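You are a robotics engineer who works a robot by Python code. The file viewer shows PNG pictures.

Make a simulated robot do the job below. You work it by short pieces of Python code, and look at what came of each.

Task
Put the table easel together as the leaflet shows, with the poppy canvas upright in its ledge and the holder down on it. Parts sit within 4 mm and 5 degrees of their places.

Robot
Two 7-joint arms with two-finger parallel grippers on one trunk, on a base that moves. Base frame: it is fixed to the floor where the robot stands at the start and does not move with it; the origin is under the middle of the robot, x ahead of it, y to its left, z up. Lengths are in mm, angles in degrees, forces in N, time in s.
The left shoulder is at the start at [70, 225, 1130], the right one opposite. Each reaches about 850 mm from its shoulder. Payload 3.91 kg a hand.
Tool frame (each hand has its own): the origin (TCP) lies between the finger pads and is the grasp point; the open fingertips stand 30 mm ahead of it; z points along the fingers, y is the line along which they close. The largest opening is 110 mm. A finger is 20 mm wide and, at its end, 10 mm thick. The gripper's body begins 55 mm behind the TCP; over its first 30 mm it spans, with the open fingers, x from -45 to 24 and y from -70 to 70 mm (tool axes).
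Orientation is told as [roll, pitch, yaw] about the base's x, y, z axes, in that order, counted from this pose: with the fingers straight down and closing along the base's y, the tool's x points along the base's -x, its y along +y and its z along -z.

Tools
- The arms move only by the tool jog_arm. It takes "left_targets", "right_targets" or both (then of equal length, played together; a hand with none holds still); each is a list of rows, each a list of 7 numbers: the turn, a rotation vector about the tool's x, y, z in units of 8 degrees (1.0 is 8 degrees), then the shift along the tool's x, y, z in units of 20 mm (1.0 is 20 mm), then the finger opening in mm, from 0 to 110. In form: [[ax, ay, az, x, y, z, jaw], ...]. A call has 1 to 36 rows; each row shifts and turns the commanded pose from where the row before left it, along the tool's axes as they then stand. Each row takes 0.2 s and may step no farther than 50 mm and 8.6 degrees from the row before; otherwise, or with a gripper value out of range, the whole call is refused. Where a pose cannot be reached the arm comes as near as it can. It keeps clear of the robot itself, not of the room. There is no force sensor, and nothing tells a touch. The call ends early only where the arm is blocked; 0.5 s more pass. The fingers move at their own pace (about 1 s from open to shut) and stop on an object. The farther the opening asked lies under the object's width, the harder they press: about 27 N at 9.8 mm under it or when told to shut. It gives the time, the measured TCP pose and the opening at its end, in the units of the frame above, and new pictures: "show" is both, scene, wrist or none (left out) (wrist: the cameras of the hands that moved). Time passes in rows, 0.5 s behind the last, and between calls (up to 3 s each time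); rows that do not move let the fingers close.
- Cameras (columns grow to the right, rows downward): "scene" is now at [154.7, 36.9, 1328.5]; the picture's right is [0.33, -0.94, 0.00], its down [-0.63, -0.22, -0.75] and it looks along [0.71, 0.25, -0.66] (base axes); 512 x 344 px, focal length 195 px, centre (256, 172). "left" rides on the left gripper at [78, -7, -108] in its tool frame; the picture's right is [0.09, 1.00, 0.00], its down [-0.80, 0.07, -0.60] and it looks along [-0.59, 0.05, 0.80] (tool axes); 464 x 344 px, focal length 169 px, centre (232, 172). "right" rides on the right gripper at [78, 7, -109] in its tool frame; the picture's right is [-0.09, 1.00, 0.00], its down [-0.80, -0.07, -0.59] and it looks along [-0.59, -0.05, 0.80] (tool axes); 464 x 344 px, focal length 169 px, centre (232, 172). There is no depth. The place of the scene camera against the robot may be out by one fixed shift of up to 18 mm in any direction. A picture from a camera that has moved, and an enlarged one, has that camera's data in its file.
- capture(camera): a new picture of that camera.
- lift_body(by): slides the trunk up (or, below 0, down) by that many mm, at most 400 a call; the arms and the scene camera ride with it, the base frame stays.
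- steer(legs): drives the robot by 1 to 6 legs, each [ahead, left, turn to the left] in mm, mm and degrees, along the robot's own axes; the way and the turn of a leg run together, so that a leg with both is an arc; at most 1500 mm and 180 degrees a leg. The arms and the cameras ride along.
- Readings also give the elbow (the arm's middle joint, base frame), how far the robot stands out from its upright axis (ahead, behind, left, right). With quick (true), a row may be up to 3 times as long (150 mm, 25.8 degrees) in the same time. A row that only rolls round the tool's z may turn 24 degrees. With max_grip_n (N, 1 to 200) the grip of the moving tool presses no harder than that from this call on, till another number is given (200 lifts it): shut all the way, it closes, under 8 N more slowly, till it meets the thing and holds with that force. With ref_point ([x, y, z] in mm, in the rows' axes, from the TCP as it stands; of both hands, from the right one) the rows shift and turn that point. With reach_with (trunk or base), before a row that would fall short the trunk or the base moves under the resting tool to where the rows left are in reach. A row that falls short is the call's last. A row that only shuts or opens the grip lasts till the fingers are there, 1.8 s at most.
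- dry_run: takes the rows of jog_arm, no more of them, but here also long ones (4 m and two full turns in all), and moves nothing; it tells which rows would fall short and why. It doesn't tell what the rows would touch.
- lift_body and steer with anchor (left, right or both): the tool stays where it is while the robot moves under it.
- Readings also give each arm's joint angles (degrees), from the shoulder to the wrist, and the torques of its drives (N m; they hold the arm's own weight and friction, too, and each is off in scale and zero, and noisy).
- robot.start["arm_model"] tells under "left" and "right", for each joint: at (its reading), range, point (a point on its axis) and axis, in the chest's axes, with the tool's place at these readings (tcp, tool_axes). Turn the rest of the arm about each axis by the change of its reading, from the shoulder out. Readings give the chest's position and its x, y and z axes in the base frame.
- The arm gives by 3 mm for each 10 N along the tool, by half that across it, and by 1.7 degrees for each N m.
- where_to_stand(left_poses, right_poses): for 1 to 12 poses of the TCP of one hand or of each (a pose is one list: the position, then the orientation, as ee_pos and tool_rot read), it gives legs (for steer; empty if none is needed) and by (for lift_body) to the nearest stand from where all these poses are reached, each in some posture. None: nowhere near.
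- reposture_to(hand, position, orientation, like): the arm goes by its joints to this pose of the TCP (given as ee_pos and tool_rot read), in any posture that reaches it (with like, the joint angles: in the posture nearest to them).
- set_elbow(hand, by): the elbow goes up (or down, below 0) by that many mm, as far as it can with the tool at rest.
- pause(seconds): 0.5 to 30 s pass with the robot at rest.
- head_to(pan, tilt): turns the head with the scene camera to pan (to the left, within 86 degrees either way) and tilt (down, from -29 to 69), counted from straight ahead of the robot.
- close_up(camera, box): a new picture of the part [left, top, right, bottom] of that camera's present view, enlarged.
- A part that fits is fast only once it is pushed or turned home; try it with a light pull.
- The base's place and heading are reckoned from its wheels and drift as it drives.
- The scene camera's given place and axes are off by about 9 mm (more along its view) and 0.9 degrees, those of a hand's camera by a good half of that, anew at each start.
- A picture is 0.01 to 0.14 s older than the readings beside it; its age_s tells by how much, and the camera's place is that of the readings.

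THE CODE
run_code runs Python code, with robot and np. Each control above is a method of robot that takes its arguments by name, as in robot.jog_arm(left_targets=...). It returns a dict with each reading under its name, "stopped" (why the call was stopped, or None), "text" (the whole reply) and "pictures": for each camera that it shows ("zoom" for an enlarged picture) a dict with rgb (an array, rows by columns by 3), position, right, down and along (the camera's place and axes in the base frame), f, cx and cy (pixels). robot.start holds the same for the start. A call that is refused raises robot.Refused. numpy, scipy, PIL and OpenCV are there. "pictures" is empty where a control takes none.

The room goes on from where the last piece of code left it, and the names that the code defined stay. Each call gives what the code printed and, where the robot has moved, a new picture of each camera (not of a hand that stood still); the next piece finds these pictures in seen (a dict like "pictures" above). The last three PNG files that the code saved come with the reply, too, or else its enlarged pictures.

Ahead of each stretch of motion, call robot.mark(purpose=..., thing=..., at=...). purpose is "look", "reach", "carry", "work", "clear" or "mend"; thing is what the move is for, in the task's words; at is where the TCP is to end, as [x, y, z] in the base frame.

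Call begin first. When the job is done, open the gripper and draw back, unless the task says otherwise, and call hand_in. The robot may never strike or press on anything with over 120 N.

Request:
begin()

```text
The code runs in /workdir/runs/start0.
clock: 0.0
left_ee_pos: [382.7, 356.9, 1145.5]
left_tool_rot: [-0.1, 0.1, -0.1]
left_finger_gap: 110.2
left_joint angles: [1.9, 145.1, 14.7, 106.2, -83.8, 56.7, 116.3]
left_joint torques: [8.2, 9.02, 3.21, -8.65, 0.07, 0.09, 0.07]
left_elbow: [80.5, 392.7, 1376.9]
right_ee_pos: [307.3, 17.1, 1160.4]
right_tool_rot: [-0.1, 0.0, 0.0]
right_finger_gap: 109.8
right_joint angles: [169.7, 11.9, -114.2, 110.1, -47.7, 70.4, -160.5]
right_joint torques: [7.28, 4.46, 2.73, -7.84, 0.0, -0.03, 0.09]
right_elbow: [131.1, -269.2, 1422.9]
trunk travel left (down, up): [-625.0, 315.0]
robot x, y, heading: [3.0, -1.3, -0.2]
stands out: [432.0, 265.0, 471.0, 334.0]
chest position: [2.2, 0.5, 1130.5]
chest axes: [[1.0, 0.0, -0.0025], [0.0, 1.0, -0.0014], [0.0025, 0.0014, 1.0]]
head pan, tilt: [19.1, 41.3]
at 0 s; pictures: scene, right, left
```

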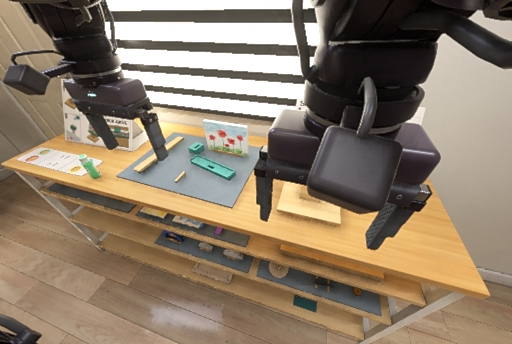

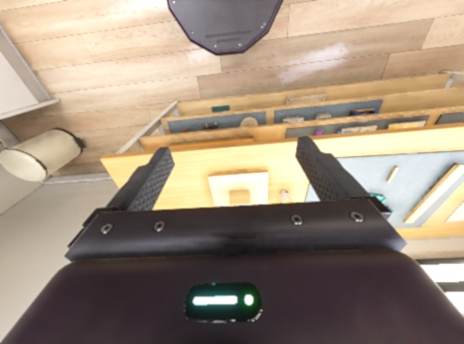

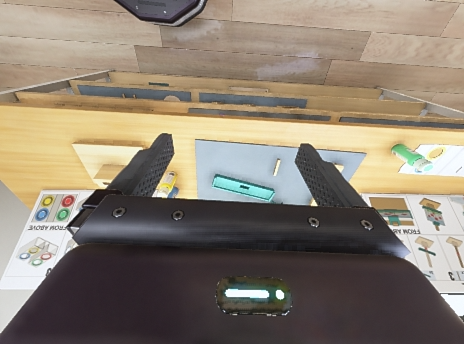

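```python
import json
from PIL import Image
print({k:v for k,v in robot.start.items() if k not in ('pictures','text')})
for c,p in robot.start['pictures'].items():
    print(c,{k:v for k,v in p.items() if k!='rgb'})
def sv(r,name,key='zoom',scale=1):
    im=Image.fromarray(r['pictures'][key]['rgb'])
    if scale!=1: im=im.resize((int(im.width*scale),int(im.height*scale)),Image.LANCZOS)
    im.save(name); return r['pictures'][key]
z1=sv(robot.close_up(camera='scene',box=[50,70,170,160]),'a.png')
z2=sv(robot.close_up(camera='scene',box=[110,105,270,215]),'b.png')
z3=sv(robot.close_up(camera='left',box=[350,180,464,290]),'c.png')
print(z1['rgb'].shape)
```

```text
{'stopped': None, 'clock': 0.0, 'left_ee_pos': [382.7, 356.9, 1145.5], 'left_tool_rot': [-0.1, 0.1, -0.1], 'left_finger_gap': 110.2, 'left_joint angles': [1.9, 145.1, 14.7, 106.2, -83.8, 56.7, 116.3], 'left_joint torques': [8.2, 9.02, 3.21, -8.65, 0.07, 0.09, 0.07], 'left_elbow': [80.5, 392.7, 1376.9], 'right_ee_pos': [307.3, 17.1, 1160.4], 'right_tool_rot': [-0.1, 0.0, 0.0], 'right_finger_gap': 109.8, 'right_joint angles': [169.7, 11.9, -114.2, 110.1, -47.7, 70.4, -160.5], 'right_joint torques': [7.28, 4.46, 2.73, -7.84, 0.0, -0.03, 0.09], 'right_elbow': [131.1, -269.2, 1422.9], 'trunk travel left (down, up)': [-625.0, 315.0], 'robot x, y, heading': [3.0, -1.3, -0.2], 'stands out': [432.0, 265.0, 471.0, 334.0], 'chest position': [2.2, 0.5, 1130.5], 'chest axes': [[1.0, 0.0, -0.0025], [0.0, 1.0, -0.0014], [0.0025, 0.0014, 1.0]], 'head pan, tilt': [19.1, 41.3], 'arm_model': {'left': {'at': [1.91, 145.06, 14.69, 106.18, -83.8, 56.7, 116.28], 'range': [[-66.0, 170.0], [-23.0, 147.0], [-147.0, 147.0], [2.0, 144.0], [-84.0, 84.0], [-115.0, 115.0], [-172.0, 172.0]], 'point': [[67.2, 153.5, 0.6], [67.2, 223.5, 0.7], [64.5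, 274.9, 74.5], [77.6, 390.8, 250.3], [347.9, 298.2, 251.0], [375.8, 354.5, 210.0], [376.1, 354.6, 155.0]], 'axis': [[0.0, -1.0, -0.0014], [0.9994, 0.0, 0.0358], [0.0293, -0.5716, -0.82], [0.2733, 0.7937, -0.5435], [-0.2398, -0.4909, -0.8376], [-0.8966, 0.4429, -0.0029], [-0.004, -0.0016, 1.0]], 'slides': [False, False, False, False, False, False, False], 'tcp': [376.6, 354.8, 20.0], 'tool_axes': [[-1.0, 0.0001, -0.004], [0.0001, 1.0, 0.0016], [0.004, 0.0016, -1.0]]}, 'right': {'at': [169.74, 11.94, -114.2, 110.13, -47.73, 70.42, -160.52], 'range': [[-66.0, 170.0], [-23.0, 147.0], [-147.0, 147.0], [2.0, 144.0], [-84.0, 84.0], [-115.0, 115.0], [-172.0, 172.0]], 'point': [[67.2, -156.5, 0.1], [67.2, -226.5, 0.1], [82.7, -245.3, 86.7], [127.5, -271.1, 291.2], [233.7, -9.7, 246.4], [300.4, 13.9, 221.6], [300.7, 13.9, 166.6]], 'axis': [[0.0, -1.0, -0.0014], [0.9845, 0.0002, -0.1756], [0.1718, -0.2082, 0.9629], [-0.883, 0.4008, 0.2442], [0.3116, 0.1116, 0.9436], [-0.3343, 0.9425, -0.0011], [0.0045, 0.0004, -1.0]], 'slides': [False, False, False, False, False, False, False], 'tcp': [301.3, 14.0, 31.6], 'tool_axes': [[-1.0, -0.0008, -0.0045], [-0.0008, 1.0, 0.0004], [0.0045, 0.0004, -1.0]]}}}
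scene {'position': array([ 154.7,   36.9, 1328.5]), 'right': array([ 3.273e-01, -9.449e-01,  5.000e-04]), 'down': array([-0.6253, -0.217 , -0.7496]), 'along': array([ 0.7084,  0.2451, -0.6619]), 'f': 194.7, 'cx': 256.0, 'cy': 172.0, 'age_s': 0.091}
right {'position': array([ 229.8,   23.6, 1268.7]), 'right': array([ 0.0872,  0.9962, -0.0024]), 'down': array([ 0.8009, -0.0685,  0.5949]), 'along': array([ 0.5925, -0.0537, -0.8039]), 'f': 169.1, 'cx': 232.0, 'cy': 172.0, 'age_s': 0.065}
left {'position': array([ 304.3,  350.2, 1254.7]), 'right': array([-0.0876,  0.9961, -0.0026]), 'down': array([0.8013, 0.072 , 0.594 ]), 'along': array([ 0.5919,  0.05  , -0.8044]), 'f': 169.1, 'cx': 232.0, 'cy': 172.0, 'age_s': 0.09}
(344, 512, 3)
at 0 s; pictures: a.png, b.png, c.png
```

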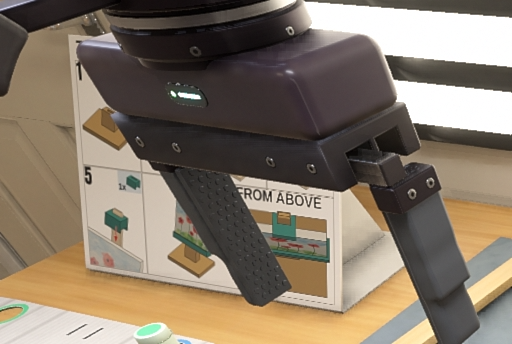

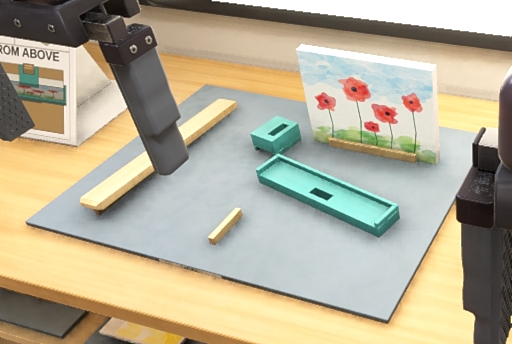

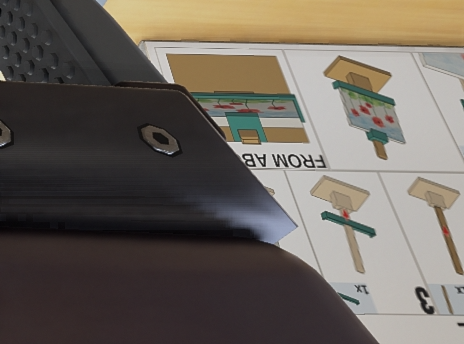

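```python
z1=sv(robot.close_up(camera='left',box=[400,190,464,270]),'a.png',scale=2)
z2=sv(robot.close_up(camera='left',box=[50,120,190,225]),'b.png',scale=2)
z3=sv(robot.close_up(camera='right',box=[190,150,310,220]),'c.png',scale=2)
```

```text
at 0 s; pictures: a.png, b.png, c.png
```

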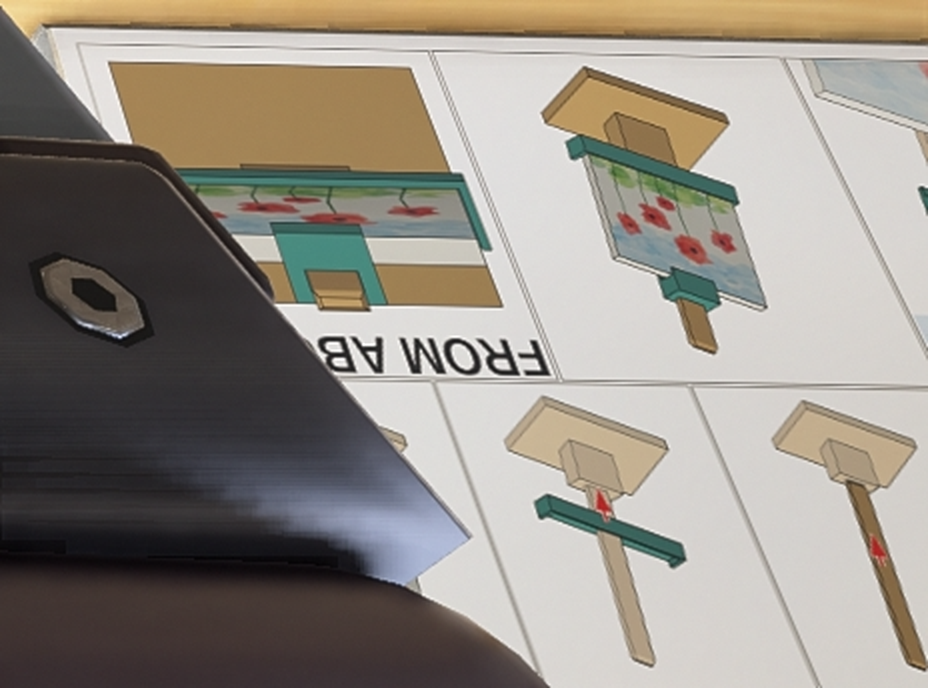

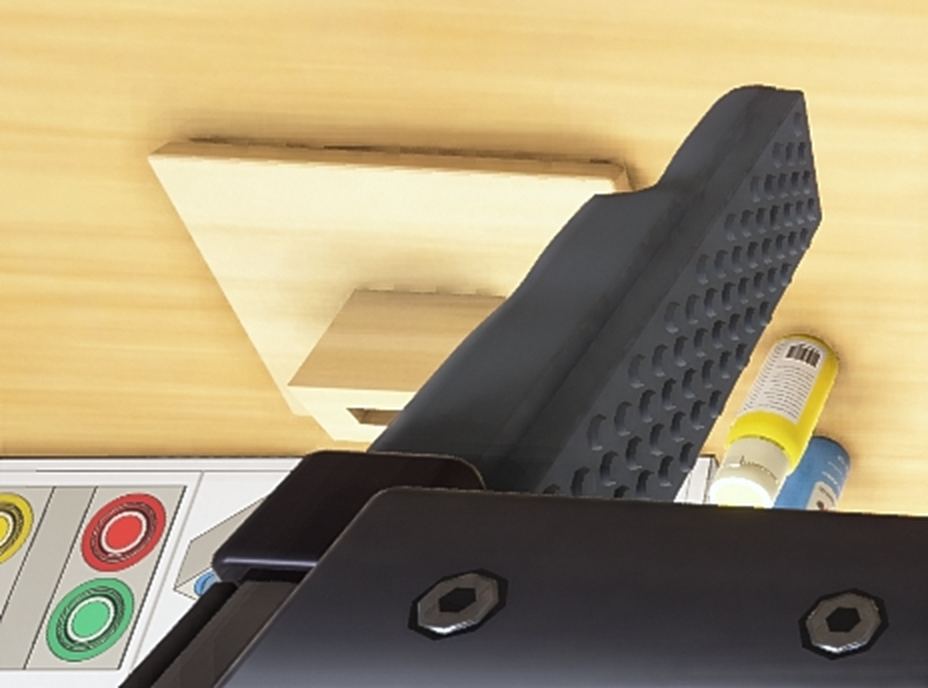

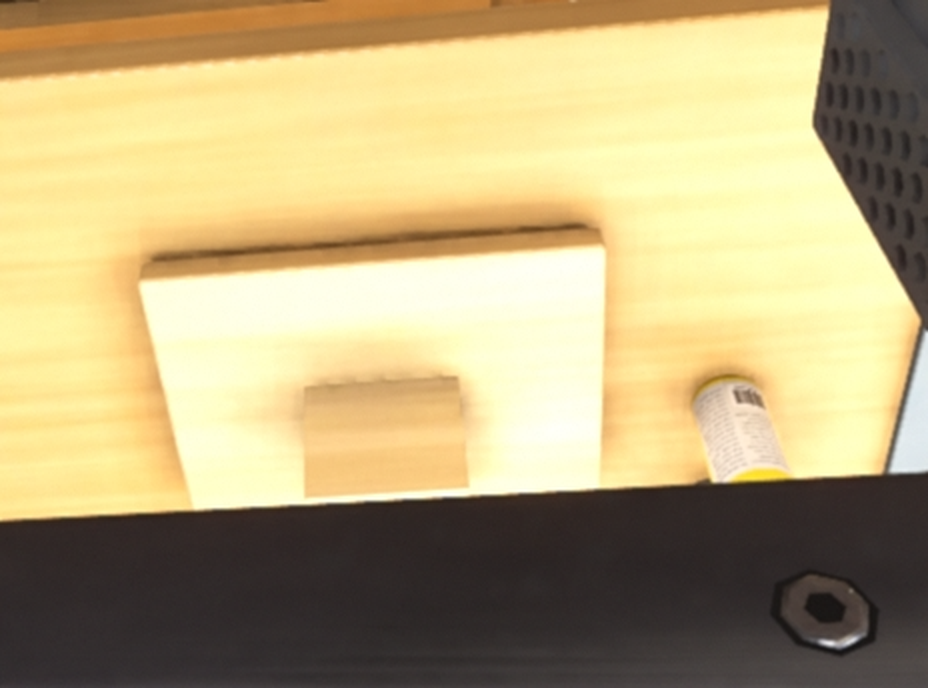

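```python
from scipy.spatial.transform import Rotation as Rot
import cv2
np.set_printoptions(precision=2,suppress=True,linewidth=160)
def ray(p,u,v):
    d=p['along']+p['right']*(u-p['cx'])/p['f']+p['down']*(v-p['cy'])/p['f']
    return np.array(p['position'],float),d/np.linalg.norm(d)
def onz(p,u,v,z):
    o,d=ray(p,u,v); return o+d*(z-o[2])/d[2]
def tri(*obs):
    A=np.zeros((3,3));b=np.zeros(3);rs=[]
    for p,u,v in obs:
        o,d=ray(p,u,v);M=np.eye(3)-np.outer(d,d);A+=M;b+=M@o;rs.append((o,d))
    x=np.linalg.solve(A,b)
    return x,[round(float(np.linalg.norm(np.cross(x-o,d))),1) for o,d in rs]
def proj(p,X):
    X=np.array(X,float)-p['position']
    z=X@p['along']
    return np.stack([p['cx']+p['f']*(X@p['right'])/z,p['cy']+p['f']*(X@p['down'])/z],-1)
def meta(p): return {k:v for k,v in p.items() if k!='rgb'}
print(meta(z2),meta(z3))
S0=robot.start['pictures']
# base front corners (top face) left cam z2, right cam z3
print(tri((z2,150/2,157/2),(z3,140/2,282/2)))
print(tri((z2,356/2,290/2),(z3,305/2,388/2)))
print(tri((z2,289/2,385/2),(z3,305/2,497/2)))
z1=sv(robot.close_up(camera='scene',box=[255,165,375,245]),'a.png',scale=2)
z4=sv(robot.close_up(camera='left',box=[185,130,365,215]),'b.png',scale=2)
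z5=sv(robot.close_up(camera='scene',box=[115,110,265,210]),'c.png',scale=2)
```

```text
{'position': array([ 304.3,  350.2, 1254.7]), 'right': array([-0.09,  1.  , -0.  ]), 'down': array([0.8 , 0.07, 0.59]), 'along': array([ 0.59,  0.05, -0.8 ]), 'f': 553.9, 'cx': 598.9, 'cy': 170.4, 'age_s': 0.09} {'position': array([ 229.8,   23.6, 1268.7]), 'right': array([ 0.09,  1.  , -0.  ]), 'down': array([ 0.8 , -0.07,  0.59]), 'along': array([ 0.59, -0.05, -0.8 ]), 'f': 653.7, 'cx': 162.4, 'cy': 121.7, 'age_s': 0.065}
(array([568.58, -86.94, 822.07]), [3.5, 3.5])
(array([632.14, -21.21, 824.95]), [4.7, 4.7])
(array([645.21, -21.75, 879.69]), [4.4, 4.4])
at 0 s; pictures: a.png, b.png, c.png
```

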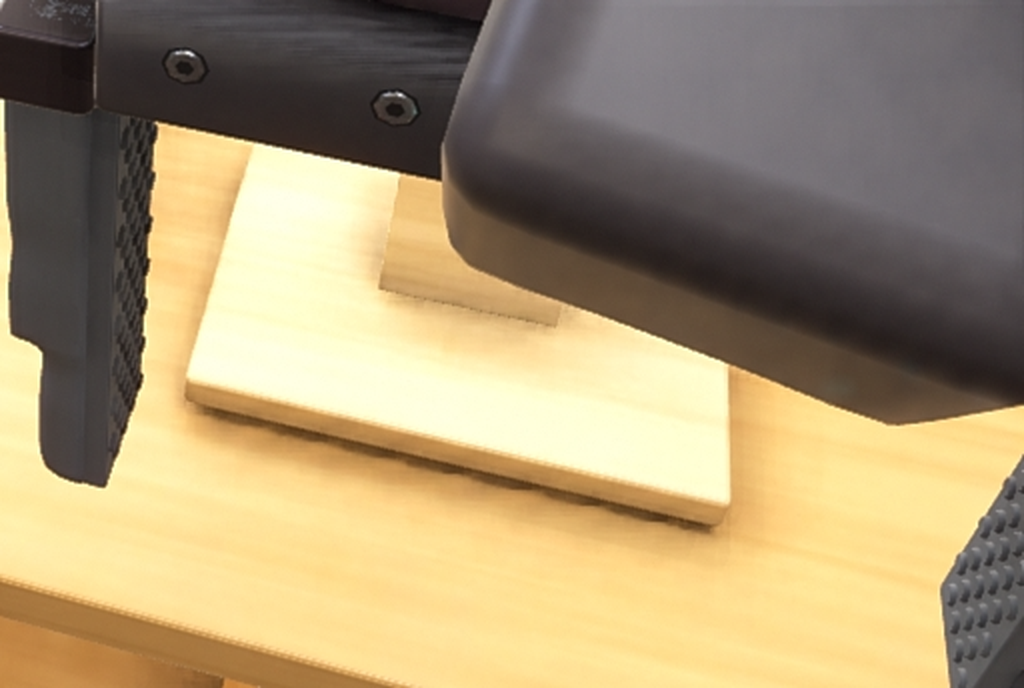

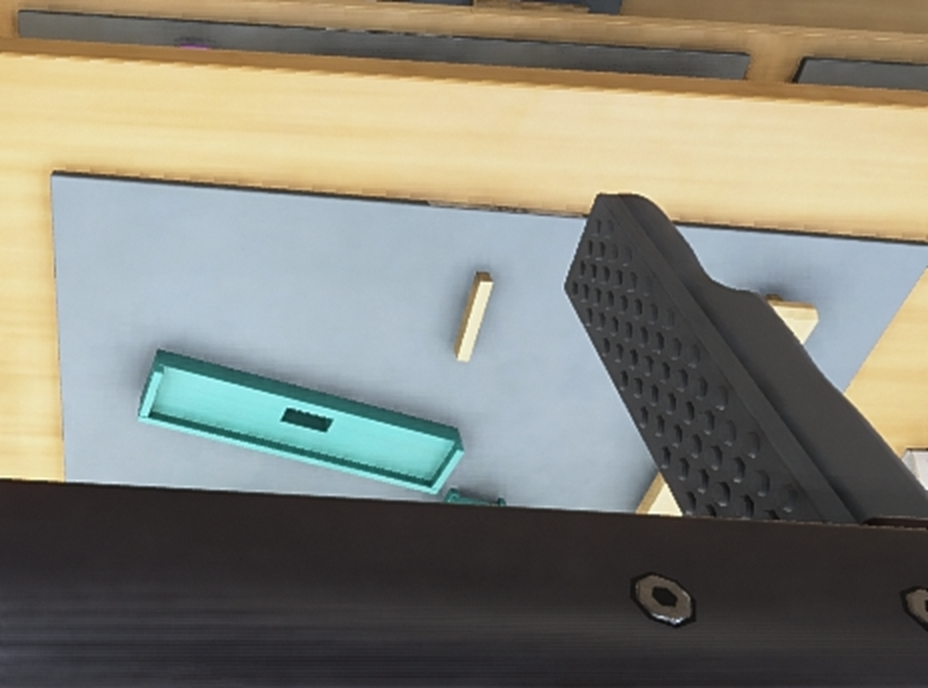

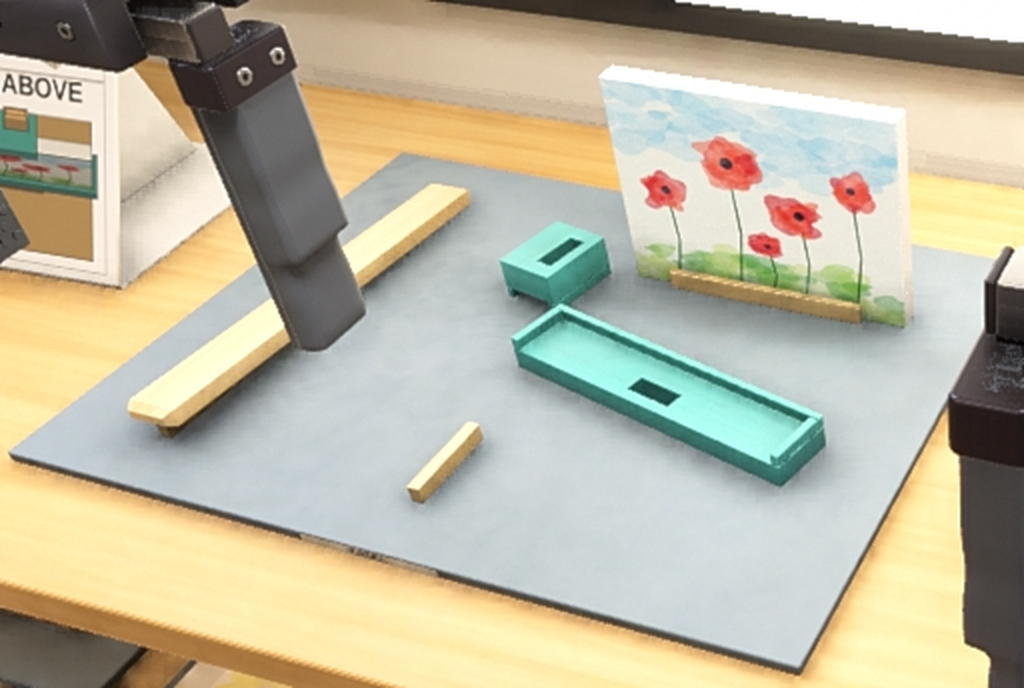

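```python
h=0.5
def T(*o): 
    x,e=tri(*[(p,u*h,v*h) for p,u,v in o]); print(x,e); return x
T((z4,52,172),(z5,803,668))
T((z4,484,272),(z5,412,487))
T((z4,464,359),(z5,476,424))
T((z4,159,351),(z5,780,486))
T((z1,730,503),(z3,140,282),(z2,150,157))
T((z1,187,380),(z3,605,245))
T((z1,380,289),(z3,459,378))
T((z1,557,326),(z3,305,388),(z2,356,290))
for n,(u,v) in dict(mastN=(150,412),mastF=(450,192),can_l=(640,275),can_r=(905,325),hold=(555,280),leaf=(120,285),mat1=(10,455),mat2=(403,153)).items():
    print(n,onz(z5,u*h,v*h,812))
print(onz(S0['scene'],66,143,810),onz(S0['scene'],2,163,810),onz(S0['scene'],490,294,810),onz(S0['scene'],94,178,810))
```

```text
[538.81 256.6  778.38] [1.3, 1.3]
[582.08 527.68 782.92] [1.0, 1.0]
[656.57 536.07 771.44] [3.9, 3.9]
[660.64 324.8  780.83] [4.5, 4.5]
[570.87 -93.05 814.01] [6.6, 7.6, 1.2]
[489.17  91.83 912.49] [9.6, 9.6]
[ 432.83   37.44 1035.77] [8.5, 8.5]
[634.43 -26.1  816.71] [8.0, 9.3, 1.6]
mastN [561.17 688.11 812.  ]
mastF [829.14 667.86 812.  ]
can_l [781.44 483.71 812.  ]
can_r [787.95 295.19 812.  ]
hold [757.61 534.61 812.  ]
leaf [657.51 805.4  812.  ]
mat1 [504.99 735.18 812.  ]
mat2 [865.19 735.57 812.  ]
[ 608.62 1166.2   810.  ] [ 410.95 1265.49  810.  ] [ 480.17 -433.69  810.  ] [470. 812. 810.]
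at 0 s; pictures: none, as the robot has not moved
```

```python
for n,(u,v,z) in dict(mastN=(150,412,805),mastF=(450,192,805),can_l=(640,275,785),can_r=(905,325,785),hold=(555,250,815),leaf=(120,285,780),mat1=(10,455,783),mat2=(403,153,783),mat3=(803,668,783),ledge=(655,392,795)).items():
    print(n,onz(z5,u*h,v*h,z))
print(onz(S0['scene'],66,143,780),onz(S0['scene'],2,163,780),onz(S0['scene'],490,294,780),onz(S0['scene'],94,178,780))
print('base',onz(z1,730*h,503*h,805),onz(z1,187*h,380*h,805),onz(z3,140*h,282*h,805),onz(z3,605*h,245*h,805),onz(z2,150*h,157*h,805))
R0=np.diag([-1.,1,-1])
def e2R(e): return Rot.from_euler('xyz',e,degrees=True).as_matrix()@R0
def R2e(R): return Rot.from_matrix(R@R0.T).as_euler('xyz',degrees=True)
AM=robot.start['arm_model']
def fk(hand,q,full=False):
    m=AM[hand];R=np.eye(3);t=np.zeros(3);pts=[]
    for i in range(7):
        a=np.array(m['axis'][i]);a=a/np.linalg.norm(a);p=np.array(m['point'][i])
        pts.append(R@p+t)
        Ri=Rot.from_rotvec(a*np.radians(q[i]-m['at'][i])).as_matrix()
        t=t+R@(p-Ri@p);R=R@Ri
    P=R@np.array(m['tcp'])+t;RR=R@np.array(m['tool_axes']).T
    return (P,RR,np.array(pts)) if full else (P,RR)
print(robot.where_to_stand(left_poses=[[780,700,805,0,0,0],[700,10,1050,0,-80,0],[690,420,800,0,0,-90],[720,10,1150,0,-10,90]])['text'])
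r=robot.dry_run(left_targets=[[0,1,0,1,0,0,110],[0,1,0,1,0,0,110]])
print(r)
```

```text
mastN [566.68 696.93 805.  ]
mastF [838.28 676.42 805.  ]
can_l [814.2  507.07 785.  ]
can_r [821.06 308.69 785.  ]
hold [785.   551.06 815.  ]
leaf [688.67 853.01 780.  ]
mat1 [524.65 774.39 783.  ]
mat2 [905.08 774.8  783.  ]
mat3 [534.08 254.88 783.  ]
ledge [693.03 426.36 795.  ]
[ 634.88 1231.54  780.  ] [ 425.78 1336.58  780.  ] [ 499.   -460.92  780.  ] [488.24 856.84 780.  ]
base [571.27 -98.58 805.  ] [560.44 103.33 805.  ] [586.02 -92.35 805.  ] [583.   115.75 805.  ] [ 574.88 -101.3   805.  ]
legs: [[150.0, 225.0, 0.0], [0.0, 0.0, -60.0]]
by: 100.0
{'stopped': None, 'text': 'left hand would fall short: row 1, 2 (row 1: joint 2, 5 at its end (1 is at the shoulder); short by 16.0 mm and 7.0 degrees; another posture of the arm reaches the last pose; with reach_with the robot looks for a place from which the rows are in reach)', 'left hand would fall short': 'row 1, 2 (row 1: joint 2, 5 at its end (1 is at the shoulder); short by 16.0 mm and 7.0 degrees; another posture of the arm reaches the last pose; with reach_with the robot looks for a place from which the rows are in reach)', 'pictures': {}}
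at 0 s; pictures: scene
```

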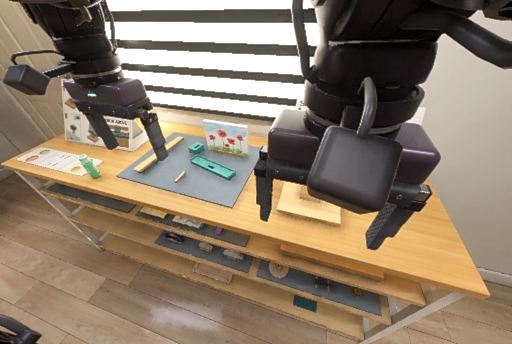

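```python
from scipy.optimize import least_squares
import time
def _rod(a,th):
    K=np.array([[0,-a[2],a[1]],[a[2],0,-a[0]],[-a[1],a[0],0]]);return np.eye(3)+np.sin(th)*K+(1-np.cos(th))*K@K
MD={}
for hd in ('left','right'):
    m=AM[hd];ax=np.array(m['axis']);ax/=np.linalg.norm(ax,axis=1)[:,None]
    MD[hd]=dict(ax=ax,pt=np.array(m['point']),at=np.array(m['at']),rg=np.array(m['range']),tcp=np.array(m['tcp']),TA=np.array(m['tool_axes']).T)
def fkj(hd,q):
    m=MD[hd];R=np.eye(3);t=np.zeros(3);pts=np.zeros((7,3));axs=np.zeros((7,3))
    for i in range(7):
        a=m['ax'][i];p=m['pt'][i];pts[i]=R@p+t;axs[i]=R@a
        Ri=_rod(a,np.radians(q[i]-m['at'][i]));t=t+R@(p-Ri@p);R=R@Ri
    P=R@m['tcp']+t;RR=R@m['TA']
    J=np.vstack([np.cross(axs,P-pts).T/200.,axs.T])
    return P,RR,J,pts
def ik(hd,P,R,q0,it=60,center=0.15):
    rg=MD[hd]['rg'];q=np.array(q0,float);mid=rg.mean(1);hw=(rg[:,1]-rg[:,0])/2
    for k in range(it):
        p,r,J,_=fkj(hd,q)
        e=np.r_[(P-p)/200.,Rot.from_matrix(R@r.T).as_rotvec()]
        n=np.linalg.norm(e)
        if n>0.5:e*=0.5/n
        Ji=J.T@np.linalg.inv(J@J.T+1e-3*np.eye(6))
        g=-((q-mid)/hw)**5*center if k<it-10 else np.zeros(7)
        dq=Ji@e+(np.eye(7)-Ji@J)@g
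        q=np.clip(q+np.degrees(dq),rg[:,0],rg[:,1])
    p,r,J,_=fkj(hd,q)
    return q,np.linalg.norm(P-p),np.degrees(np.linalg.norm(Rot.from_matrix(R@r.T).as_rotvec()))
def margin(hd,q):
    rg=MD[hd]['rg'];return np.minimum(q-rg[:,0],rg[:,1]-q).min()
rng=np.random.default_rng(0)
def sols(hd,P,R,chest,n=12):
    rg=MD[hd]['rg'];out=[]
    for i in range(n):
        q,ep,er=ik(hd,np.array(P)-chest,R,rng.uniform(rg[:,0],rg[:,1]))
        if ep<1.5 and er<0.7 and not any(np.abs(q-o).max()<25 for o in out): out.append(q)
    out.sort(key=lambda q:-margin(hd,q));return out
def mk(zdir,ydir):
    z=np.array(zdir,float);z/=np.linalg.norm(z);y=np.array(ydir,float);y-=z*(y@z);y/=np.linalg.norm(y)
    return np.column_stack([np.cross(y,z),y,z])
def sd(a):return np.sin(np.radians(a))
def cd(a):return np.cos(np.radians(a))
poses={'mastpick0':([680,688,805],e2R([0,0,-4])),
 'mastpick-20':([680,688,805],e2R([0,20,-4])),
 'mastins80':([670,10,930],e2R([0,-80,0])),
 'mastins60':([670,10,930],e2R([0,-60,0])),
 'ledgepickA':([675,360,800],mk([0,sd(20),-cd(20)],[1,0,0])),
 'ledgepickB':([675,360,800],mk([0,sd(20),-cd(20)],[-1,0,0])),
 'ledgetopA':([700,80,1110],mk([-.17,-sd(20),-cd(20)],[-1,0,0])),
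 'ledgetopB':([700,80,1110],mk([-.17,-sd(20),-cd(20)],[1,0,0])),
 'ledgebotA':([660,80,880],mk([-.17,-sd(20),-cd(20)],[-1,0,0])),
 'ledgebotB':([660,80,880],mk([-.17,-sd(20),-cd(20)],[1,0,0])),
 'canvA':([820,480,910],mk([0,-sd(30),-cd(30)],[1,0,0])),
 'canvB':([820,480,910],mk([0,-sd(30),-cd(30)],[-1,0,0])),
 'hold':([785,551,805],e2R([0,0,0])),
}
t=time.time()
for ch in ([160,200,1130],):
    print(ch)
    for k,(P,R) in poses.items():
        s=sols('left',P,R,np.array(ch))
        print(k,[(np.round(q).astype(int).tolist(),round(margin('left',q))) for q in s[:3]])
print(time.time()-t)
```

```text
[160, 200, 1130]
mastpick0 [([90, 2, 104, 62, 78, 7, -158], 6), ([-61, 135, 16, 73, -43, 34, 115], 5), ([33, 12, 36, 75, -29, -111, -14], 4)]
mastpick-20 [([93, 22, 140, 33, 73, 61, -149], 7)]
mastins80 [([76, -9, -103, 85, -13, -95, 116], 14)]
mastins60 [([60, -8, -78, 85, -25, -94, 103], 15), ([62, -9, -90, 84, 33, -94, 57], 14)]
ledgepickA [([103, 12, -127, 81, -77, 10, 65], 7)]
ledgepickB []
ledgetopA [([131, -11, -129, 51, -43, 77, -92], 12), ([112, -16, -142, 22, 81, 97, 18], 3)]
ledgetopB [([130, -12, -129, 50, -46, 77, 85], 11), ([109, -16, -137, 20, 83, 103, -159], 1)]
ledgebotA [([101, -1, -110, 67, -58, 34, -106], 22)]
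ledgebotB [([102, -1, -111, 67, -57, 35, 75], 22)]
canvA [([102, 23, -137, 34, -55, 69, 28], 10), ([82, 21, -146, 3, 71, 93, 139], 1), ([61, -1, 33, 51, 0, -115, -105], 0)]
canvB [([106, 26, -142, 42, -42, 69, -140], 5), ([61, -1, 34, 51, -2, -115, 76], 0)]
hold [([42, 8, 12, 61, -9, -105, -6], 10), ([84, 27, -91, 30, -84, 0, 93], 0)]
9.367901086807251
at 0 s; pictures: none, as the robot has not moved
```

```python
a=sv(robot.close_up(camera='right',box=[150,0,300,110]),'a.png',scale=2)
b=sv(robot.close_up(camera='left',box=[90,0,240,110]),'b.png',scale=2)
c=sv(robot.close_up(camera='scene',box=[256,172,512,344]),'c.png',scale=2)
```

```text
at 0 s; pictures: a.png, b.png, c.png
```

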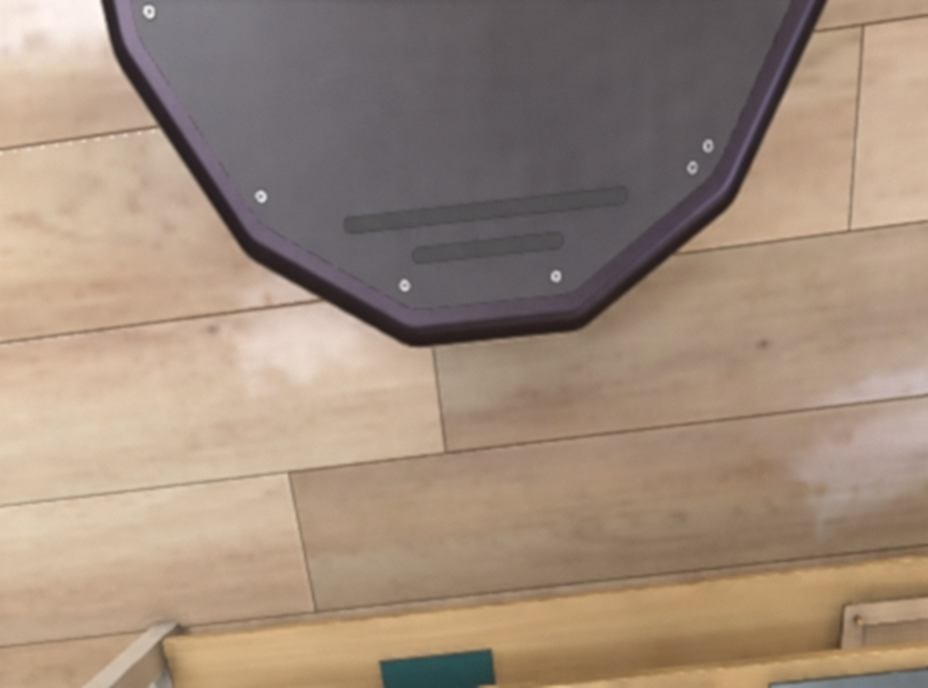

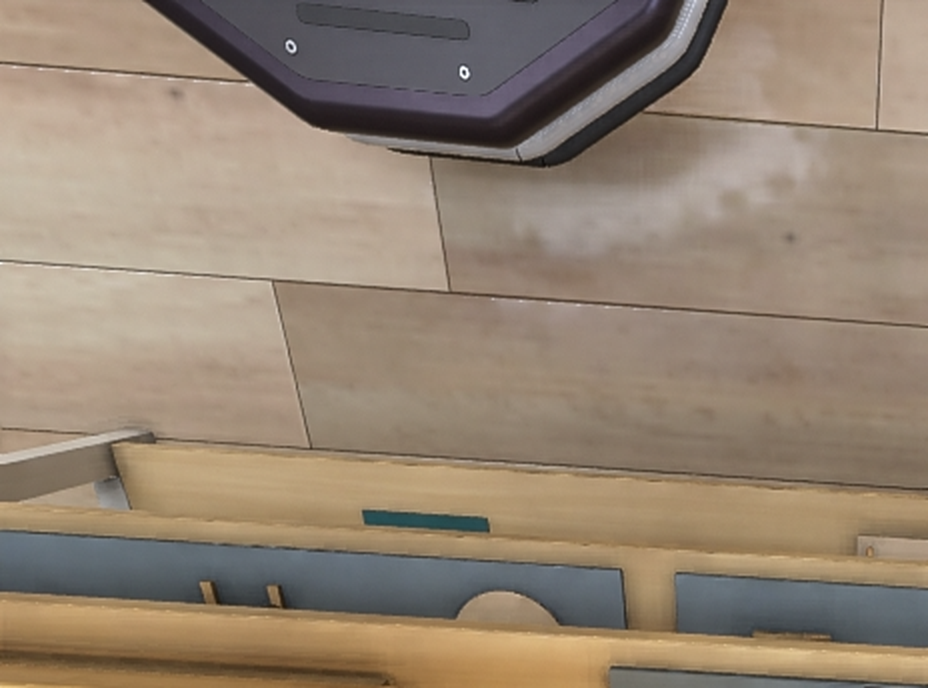

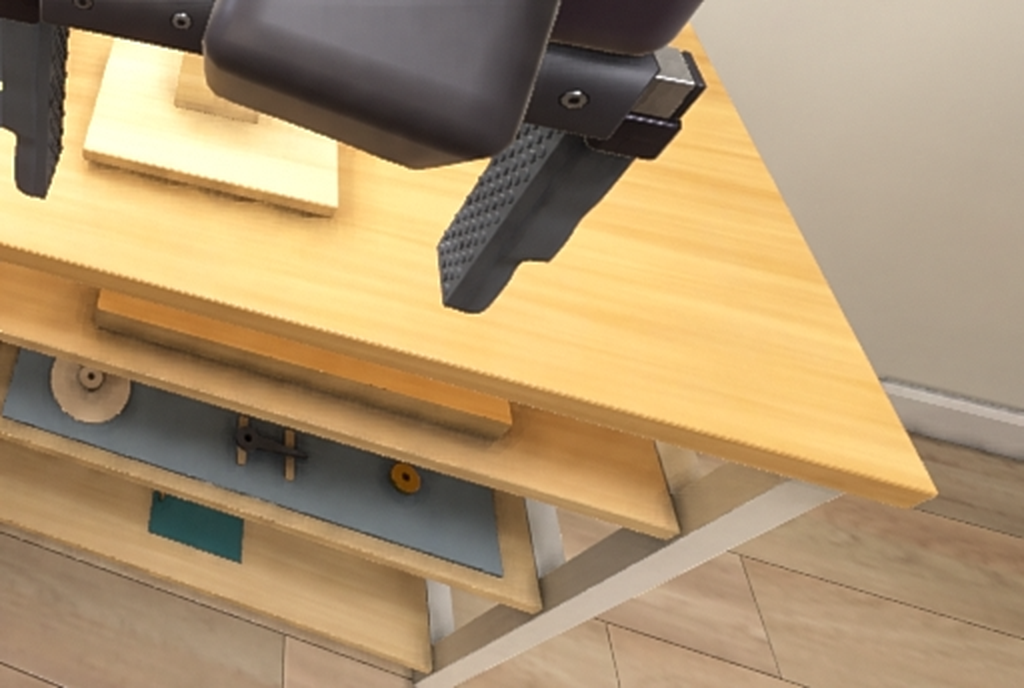

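```python
T((a,405,285),(b,291,46));T((a,556,276),(b,464,72));T((a,165,625),(b,135,432),(c,410,686))
T((a,445,452),(b,450,291));T((a,314,611),(b,311,447),(c,285,635))
for uv in [(410,345),(585,325),(735,200),(245,255),(118,58),(828,0)]: print(onz(a,uv[0]*h,uv[1]*h,270))
print(onz(b,550*h,166*h,30),onz(b,700*h,65*h,30))
T((a,165,640),(b,112,443),(c,432,672))
def chestR(hdg): return Rot.from_euler('z',hdg,degrees=True).as_matrix()
def best(hd,P,R,st,seeds):
    C=chestR(st[3]);Pl=C.T@(np.array(P,float)-st[:3]);Rl=C.T@R;out=[]
    for s in seeds:
        for j7 in (-100,0,100):
            q,ep,er=ik(hd,Pl,Rl,s+[j7],it=35)
            if ep<2 and er<1: out.append(q)
    if not out: return None
    return max(out,key=lambda q:margin(hd,q))
nat=[[30,20,-10,70,0,-90]]
up=[[90,30,-100,80,-50,40]]
poses={'mastpick0':([680,688,805],e2R([0,0,-4])),
 'mastpick-20':([680,688,805],e2R([0,20,-4])),
 'mastins80':([670,10,930],e2R([0,-80,0])),
 'mastins60':([670,10,930],e2R([0,-60,0])),
 'ledgepickA':([675,360,800],mk([0,sd(15),-cd(15)],[1,0,0])),
 'ledgepickB':([675,360,800],mk([0,sd(15),-cd(15)],[-1,0,0])),
 'ledgetopA':([700,80,1110],mk([-.17,-sd(15),-cd(15)],[-1,0,0])),
 'ledgetopB':([700,80,1110],mk([-.17,-sd(15),-cd(15)],[1,0,0])),
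 'ledgebotA':([660,80,880],mk([-.17,-sd(15),-cd(15)],[-1,0,0])),
 'ledgebotB':([660,80,880],mk([-.17,-sd(15),-cd(15)],[1,0,0])),
 'canvA':([820,480,910],mk([0,-sd(30),-cd(30)],[1,0,0])),
 'canvB':([820,480,910],mk([0,-sd(30),-cd(30)],[-1,0,0])),
 'hold':([785,551,805],e2R([0,0,0])),
}
for st in ([170,200,1200,-45],[170,250,1250,-60]):
    print(st)
    for k,(P,R) in poses.items():
        o=[best('left',P,R,np.array(st,float),s) for s in (nat,up)]
        print('  ',k,[None if q is None else (np.round(q).astype(int).tolist(),round(margin('left',q))) for q in o])
```

```text
[213.95 -52.79 298.42] [6.1, 6.1]
[217.64  59.65 299.48] [6.9, 6.9]
[ 489.27 -398.38   16.57] [12.0, 4.0, 8.6]
[346.81 -51.33  50.06] [8.6, 8.6]
[ 495.45 -241.05  -16.84] [17.3, 8.0, 15.9]
[257.47 -58.23 270.  ]
[256.61  79.58 270.  ]
[191.   192.91 270.  ]
[ 191.01 -174.5   270.  ]
[  76.92 -236.88  270.  ]
[ 91.14 251.25 270.  ]
[240.18  47.4   30.  ] [162.55 181.51  30.  ]
[ 495.22 -395.24   68.46] [16.9, 6.3, 16.5]
[170, 200, 1200, -45]
   mastpick0 [([-3, 22, 96, 82, 3, -104, -57], 11), ([70, 122, -118, 77, -47, 20, 91], 25)]
   mastpick-20 [([-11, 30, 83, 69, 0, -112, -45], 3), ([44, 101, -109, 59, -57, 39, 92], 27)]
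   mastins80 [([-7, -13, -28, 108, 72, -1, -21], 10), ([-7, -12, -29, 107, 73, -2, -21], 11)]
   mastins60 [([53, 48, -84, 119, 8, -109, 102], 6), ([29, 39, -50, 118, -38, -111, 125], 4)]
   ledgepickA [([-17, -1, 42, 119, -16, -108, -72], 7), ([61, 94, -94, 114, -74, -17, 66], 10)]
   ledgepickB [([-24, 9, 31, 119, 16, -108, 92], 7), ([68, 94, -100, 114, -74, -18, -114], 10)]
   ledgetopA [None, ([139, 62, -123, 102, -83, 35, -97], 1)]
   ledgetopB [None, ([138, 63, -121, 102, -84, 35, 83], 0)]
   ledgebotA [None, ([98, 70, -113, 111, -60, 8, -95], 24)]
   ledgebotB [None, ([87, 71, -100, 110, -65, 6, 83], 19)]
   canvA [None, ([56, 109, -85, 72, -57, 47, 18], 27)]
   canvB [None, ([42, 111, -80, 76, -44, 52, -153], 19)]
   hold [([5, 19, 74, 84, 3, -104, -32], 11), ([62, 106, -102, 78, -54, 14, 111], 30)]
[170, 250, 1250, -60]
   mastpick0 [([-9, 18, 112, 77, 13, -97, -68], 18), ([82, 136, -136, 73, -41, 18, 90], 11)]
   mastpick-20 [([-20, 23, 98, 64, 10, -105, -53], 10), None]
   mastins80 [([-8, -13, -15, 102, 73, 2, -12], 10), None]
   mastins60 [([34, 56, -68, 116, -4, -108, 118], 7), ([20, 48, -45, 115, -34, -110, 133], 5)]
   ledgepickA [([-29, -1, 39, 116, 26, -99, -93], 16), ([49, 100, -99, 113, -55, -16, 70], 29)]
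   ledgepickB [([-29, -1, 40, 116, 25, -99, 88], 16), ([53, 101, -103, 113, -56, -17, -110], 28)]
   ledgetopA [None, None]
   ledgetopB [None, None]
   ledgebotA [([1, -6, 26, 114, 30, -115, 95], 0), ([87, 84, -110, 112, -54, 2, -96], 30)]
   ledgebotB [([5, -15, 36, 115, 7, -113, -73], 2), ([73, 85, -96, 112, -55, 2, 83], 29)]
   canvA [None, ([69, 123, -112, 76, -40, 48, 25], 24)]
   canvB [None, ([57, 122, -112, 79, -22, 51, -142], 25)]
   hold [([-1, 16, 91, 82, 8, -98, -39], 17), ([72, 116, -127, 79, -38, 17, 118], 20)]
at 0 s; pictures: none, as the robot has not moved
```

```python
Rl=Rot.from_euler('y',10,degrees=True).as_matrix()
poses={'mastpick':([680,688,805],e2R([0,20,-4])),
 'mastup':([685,10,1000],e2R([0,-60,0])),
 'mastins':([670,10,920],e2R([0,-60,0])),
 'ledgepick':([675,360,810],mk([0,sd(20),-cd(20)],[-1,0.25,0])),
 'ledgetop':([700,80,1120],Rl@mk([0,-sd(20),-cd(20)],[1,0,0])),
 'ledgebot':([660,80,880],Rl@mk([0,-sd(20),-cd(20)],[1,0,0])),
 'canv':([820,480,910],mk([0,-sd(30),-cd(30)],[1,0,0])),
 'canvpl':([680,80,1010],Rl@mk([0,-sd(30),-cd(30)],[1,0,0])),
 'holdA':([785,551,815],mk([0,-sd(35),-cd(35)],[1,0,0])),
 'holdtopA':([710,10,1120],e2R([0,-25,0])),
 'holdB':([785,551,815],mk([0,-sd(35),-cd(35)],[-1,0,0])),
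 'holdtopB':([710,10,1120],e2R([0,-25,0])@np.diag([-1,-1,1.])),
}
t=time.time()
for st in ([170,150,1180,-20],[170,200,1180,-20],[170,150,1180,-35],[170,200,1180,-35],[120,200,1180,-35],[120,200,1130,-45],[170,200,1250,-30]):
    o=[best('left',P,R,np.array(st,float),up) for k,(P,R) in poses.items()]
    print(st,[None if q is None else round(margin('left',q)) for q in o])
    if st[:2]==[170,200] and st[2]==1180:
        for k,q in zip(poses,o): print('     ',k,None if q is None else np.round(q).astype(int).tolist())
print(time.time()-t)
```

```text
[170, 150, 1180, -20] [0, 10, 13, 6, 14, 23, 9, 22, 23, 3, 8, 12]
[170, 200, 1180, -20] [None, 10, 13, 7, 16, 24, 12, 24, 22, 5, 10, 12]
      mastpick None
      mastup [60, 16, -77, 104, 5, -105, 82]
      mastins [65, 15, -100, 98, 36, -102, 73]
      ledgepick [101, 44, -129, 100, -77, -3, -119]
      ledgetop [127, 25, -114, 80, -68, 48, 84]
      ledgebot [92, 33, -103, 91, -60, 15, 83]
      canv [99, 67, -112, 59, -72, 40, 15]
      canvpl [104, 41, -99, 96, -60, 26, 87]
      holdA [80, 69, -110, 48, -62, 51, 5]
      holdtopA [143, -7, -134, 81, -57, 36, -167]
      holdB [92, 70, -130, 54, -47, 56, -162]
      holdtopB [135, -2, -122, 77, -72, 27, 4]
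[170, 150, 1180, -35] [4, 5, 8, None, 3, 21, None, 16, 23, 3, 10, 6]
[170, 200, 1180, -35] [5, 5, 6, 0, 8, 22, 6, 19, 33, 5, 3, 8]
      mastpick [53, 94, -92, 55, -79, 21, 81]
      mastup [129, -6, -137, 110, -79, -15, -128]
      mastins [67, 34, -101, 111, 32, -109, 84]
      ledgepick [97, 73, -123, 111, -84, -13, -119]
      ledgetop [132, 50, -115, 95, -76, 40, 86]
      ledgebot [89, 58, -100, 106, -62, 9, 85]
      canv [71, 93, -79, 66, -78, 34, 10]
      canvpl [104, 66, -96, 110, -65, 21, 88]
      holdA [56, 93, -94, 58, -51, 55, 10]
      holdtopA [145, 14, -133, 95, -69, 26, -167]
      holdB [51, 93, -89, 59, -50, 55, -169]
      holdtopB [140, 18, -126, 94, -76, 21, 10]
[120, 200, 1180, -35] [0, 11, 14, 2, 7, 22, 3, 18, 25, 0, 6, 7]
[120, 200, 1130, -45] [3, 3, 6, None, 0, 15, 7, 7, 30, None, 28, 1]
[170, 200, 1250, -30] [12, 10, 15, 10, 14, 28, 20, 26, 44, 8, 19, 11]
9.729869842529297
at 0 s; pictures: none, as the robot has not moved
```

```python
for st in ([170,230,1250,-20],[170,250,1250,-30],[170,230,1300,-25],[170,270,1280,-25],[185,240,1270,-25],[150,250,1270,-30],[170,260,1270,-15]):
    o=[best('left',P,R,np.array(st,float),up) for k,(P,R) in poses.items()]
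    print(st,[None if q is None else round(margin('left',q)) for q in o])
    if st[0]==185:
        for k,q in zip(poses,o): print('     ',k,None if q is None else np.round(q).astype(int).tolist())
```

```text
[170, 230, 1250, -20] [8, 15, 21, 12, 19, 28, 23, 28, 37, 7, 21, 13]
[170, 250, 1250, -30] [12, 10, 16, 10, 16, 28, 24, 27, 46, 9, 19, 12]
[170, 230, 1300, -25] [16, 17, 23, 15, 19, 31, 30, 30, 40, 9, 27, 13]
[170, 270, 1280, -25] [13, 17, 24, 13, 19, 30, 29, 30, 45, 8, 25, 12]
[185, 240, 1270, -25] [13, 12, 18, 12, 18, 29, 27, 29, 45, 10, 21, 13]
      mastpick [62, 74, -105, 55, -71, 18, 92]
      mastup [52, 12, -73, 93, -35, -103, 123]
      mastins [54, 11, -88, 86, -26, -97, 129]
      ledgepick [84, 43, -124, 93, -72, -11, -116]
      ledgetop [113, 32, -107, 88, -66, 32, 90]
      ledgebot [78, 32, -101, 86, -55, 5, 80]
      canv [79, 76, -101, 69, -57, 33, 23]
      canvpl [90, 43, -96, 97, -55, 13, 86]
      holdA [59, 73, -102, 56, -39, 48, 20]
      holdtopA [131, -5, -131, 83, -61, 23, -162]
      holdB [70, 74, -120, 58, -27, 50, -151]
      holdtopB [124, -1, -121, 80, -71, 15, 12]
[150, 250, 1270, -30] [13, 15, 21, 12, 17, 29, 26, 28, 44, 7, 26, 12]
[170, 260, 1270, -15] [9, 21, 19, 13, 21, 28, 27, 30, 39, None, 24, 5]
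at 0 s; pictures: none, as the robot has not moved
```

```python
robot.mark(purpose='reach',thing='easel parts on the mat',at=[668,410,1315])
r=robot.lift_body(by=170);print(r['stopped'])
r=robot.steer(legs=[[110,283,-25]]);print(r['text'])
LAST=r
```

```text
None
clock: 5.4
left_ee_pos: [670.1, 402.2, 1316.1]
left_tool_rot: [-0.2, 0.2, -26.0]
left_finger_gap: 110.2
left_joint angles: [2.0, 145.0, 14.7, 106.3, -83.8, 56.7, 116.4]
left_joint torques: [8.73, 9.73, 3.53, -8.26, -0.06, 0.18, 0.1]
left_elbow: [415.6, 565.9, 1548.4]
right_ee_pos: [453.6, 129.0, 1329.2]
right_tool_rot: [-0.2, 0.1, -26.0]
right_finger_gap: 109.8
right_joint angles: [169.6, 11.9, -114.1, 110.2, -47.9, 70.4, -160.6]
right_joint torques: [7.78, 4.85, 2.62, -7.5, -0.11, -0.06, 0.06]
right_elbow: [167.9, -50.9, 1592.8]
trunk travel left (down, up): [-795.0, 145.0]
robot x, y, heading: [169.7, 249.5, -25.9]
stands out: [433.0, 265.0, 473.0, 333.0]
chest position: [173.7, 248.5, 1300.3]
chest axes: [[0.8985, -0.439, -0.003], [0.439, 0.8985, -0.0022], [0.0036, 0.0006, 1.0]]
head pan, tilt: [19.1, 41.3]
at 5 s; pictures: scene, right, left
```

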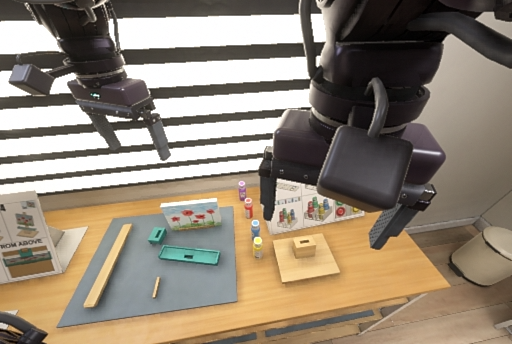

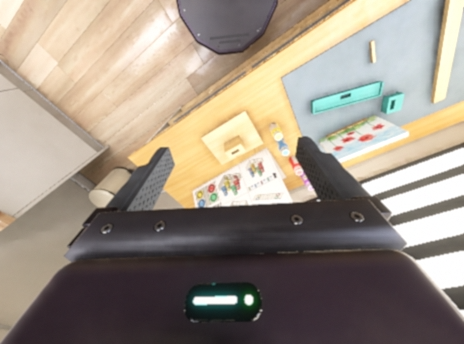

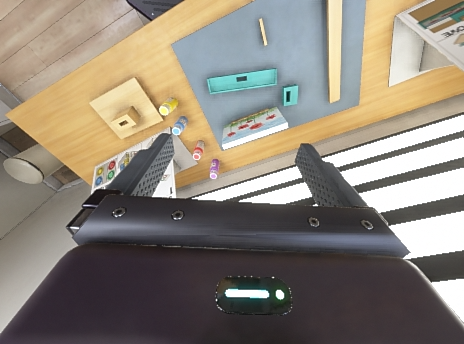

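```python
Z={}
def zoom(name,cam,box,fn=None,scale=2):
    r=robot.close_up(camera=cam,box=[int(round(x)) for x in box]);p=r['pictures']['zoom'];p['cam']=cam;p['state']={k:v for k,v in LAST.items() if k not in('pictures','text')}
    Z[name]=p
    if fn:
        im=Image.fromarray(p['rgb']);im.resize((im.width*scale,im.height*scale),Image.BICUBIC).save(fn)
    return p
zoom('s1_base','scene',[260,222,352,286],'a.png')
zoom('l1_base','left',[80,72,180,146],'b.png')
zoom('r1_base','right',[190,105,280,172],'c.png')
for k in Z: print(k,meta({a:b for a,b in Z[k].items() if a!='state'}))
```

```text
s1_base {'position': array([ 325.6,  213.5, 1498.6]), 'right': array([-0.12, -0.99,  0.  ]), 'down': array([-0.66,  0.08, -0.75]), 'along': array([ 0.74, -0.09, -0.66]), 'f': 1046.6, 'cx': -12.8, 'cy': -268.8, 'age_s': 0.066, 'cam': 'scene'}
l1_base {'position': array([ 597.6,  429.6, 1424.5]), 'right': array([ 0.36,  0.93, -0.  ]), 'down': array([ 0.75, -0.29,  0.59]), 'along': array([ 0.55, -0.21, -0.81]), 'f': 784.4, 'cx': 705.3, 'cy': 464.3, 'age_s': 0.065, 'cam': 'left'}
r1_base {'position': array([ 386.7,  168.8, 1438.5]), 'right': array([ 0.51,  0.86, -0.  ]), 'down': array([ 0.69, -0.41,  0.59]), 'along': array([ 0.51, -0.31, -0.8 ]), 'f': 868.0, 'cx': 216.6, 'cy': 344.0, 'age_s': 0.073, 'cam': 'right'}
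at 5 s; pictures: a.png, b.png, c.png
```

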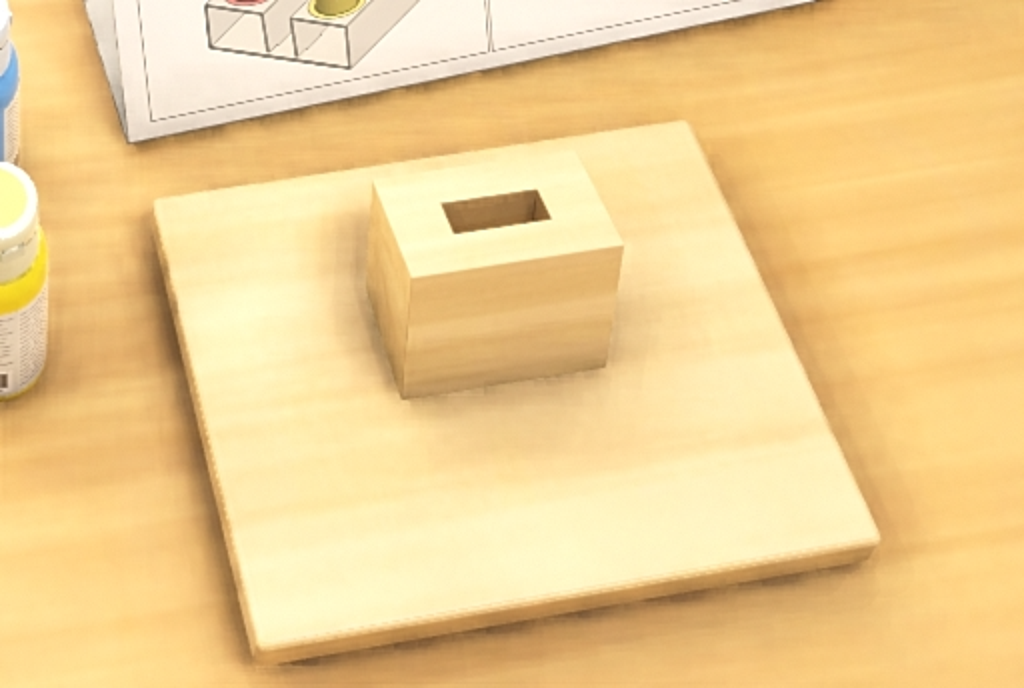

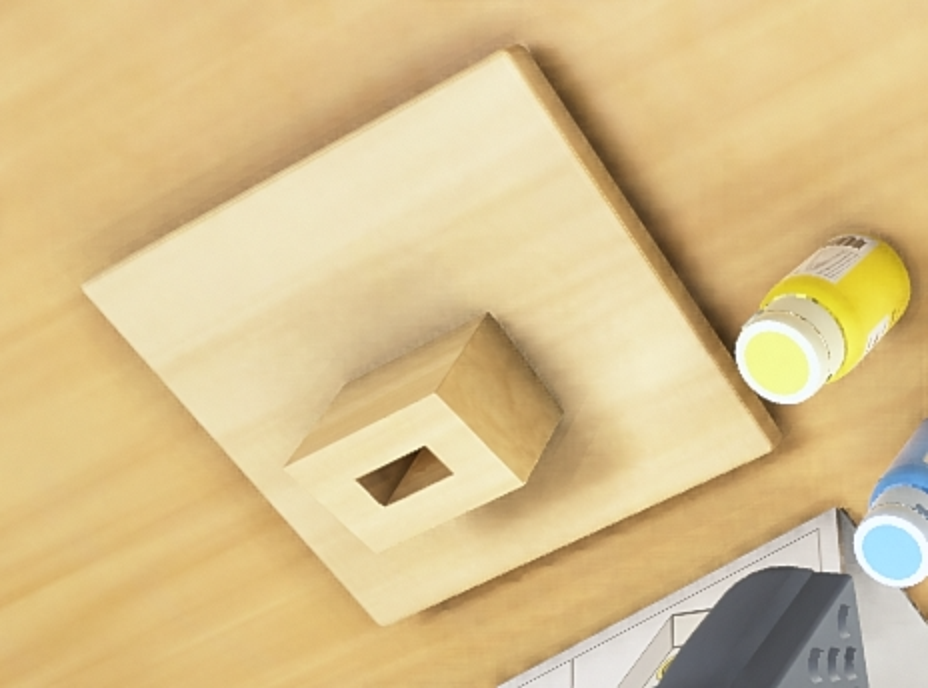

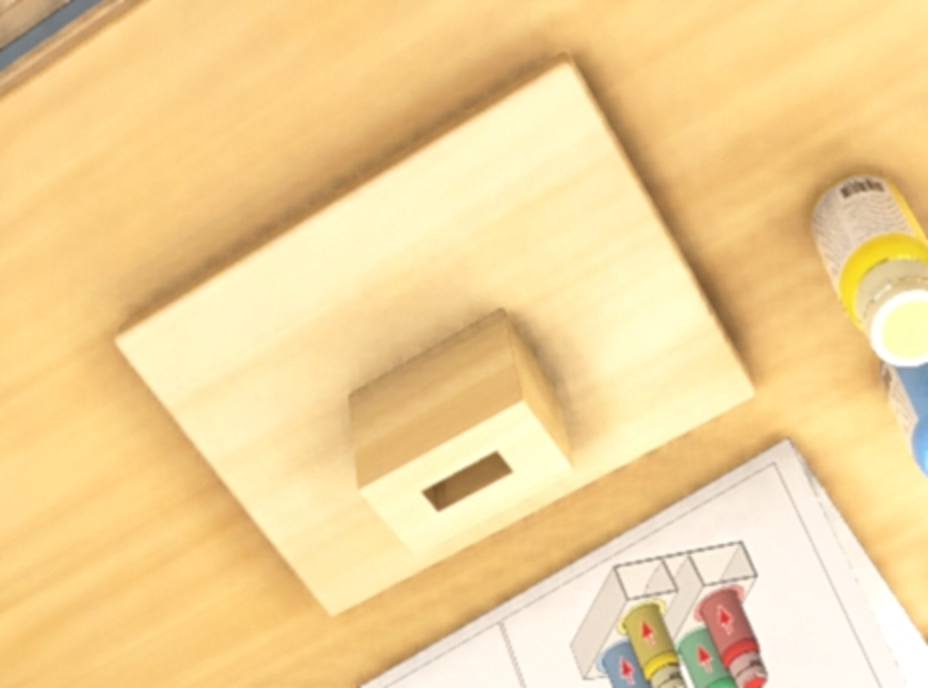

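```python
zoom('s1_parts','scene',[135,195,245,270],'a.png')
zoom('l1_parts','left',[198,60,320,152],'b.png')
zoom('r1_parts','right',[305,75,420,162],'c.png')
```

```text
at 5 s; pictures: a.png, b.png, c.png
```

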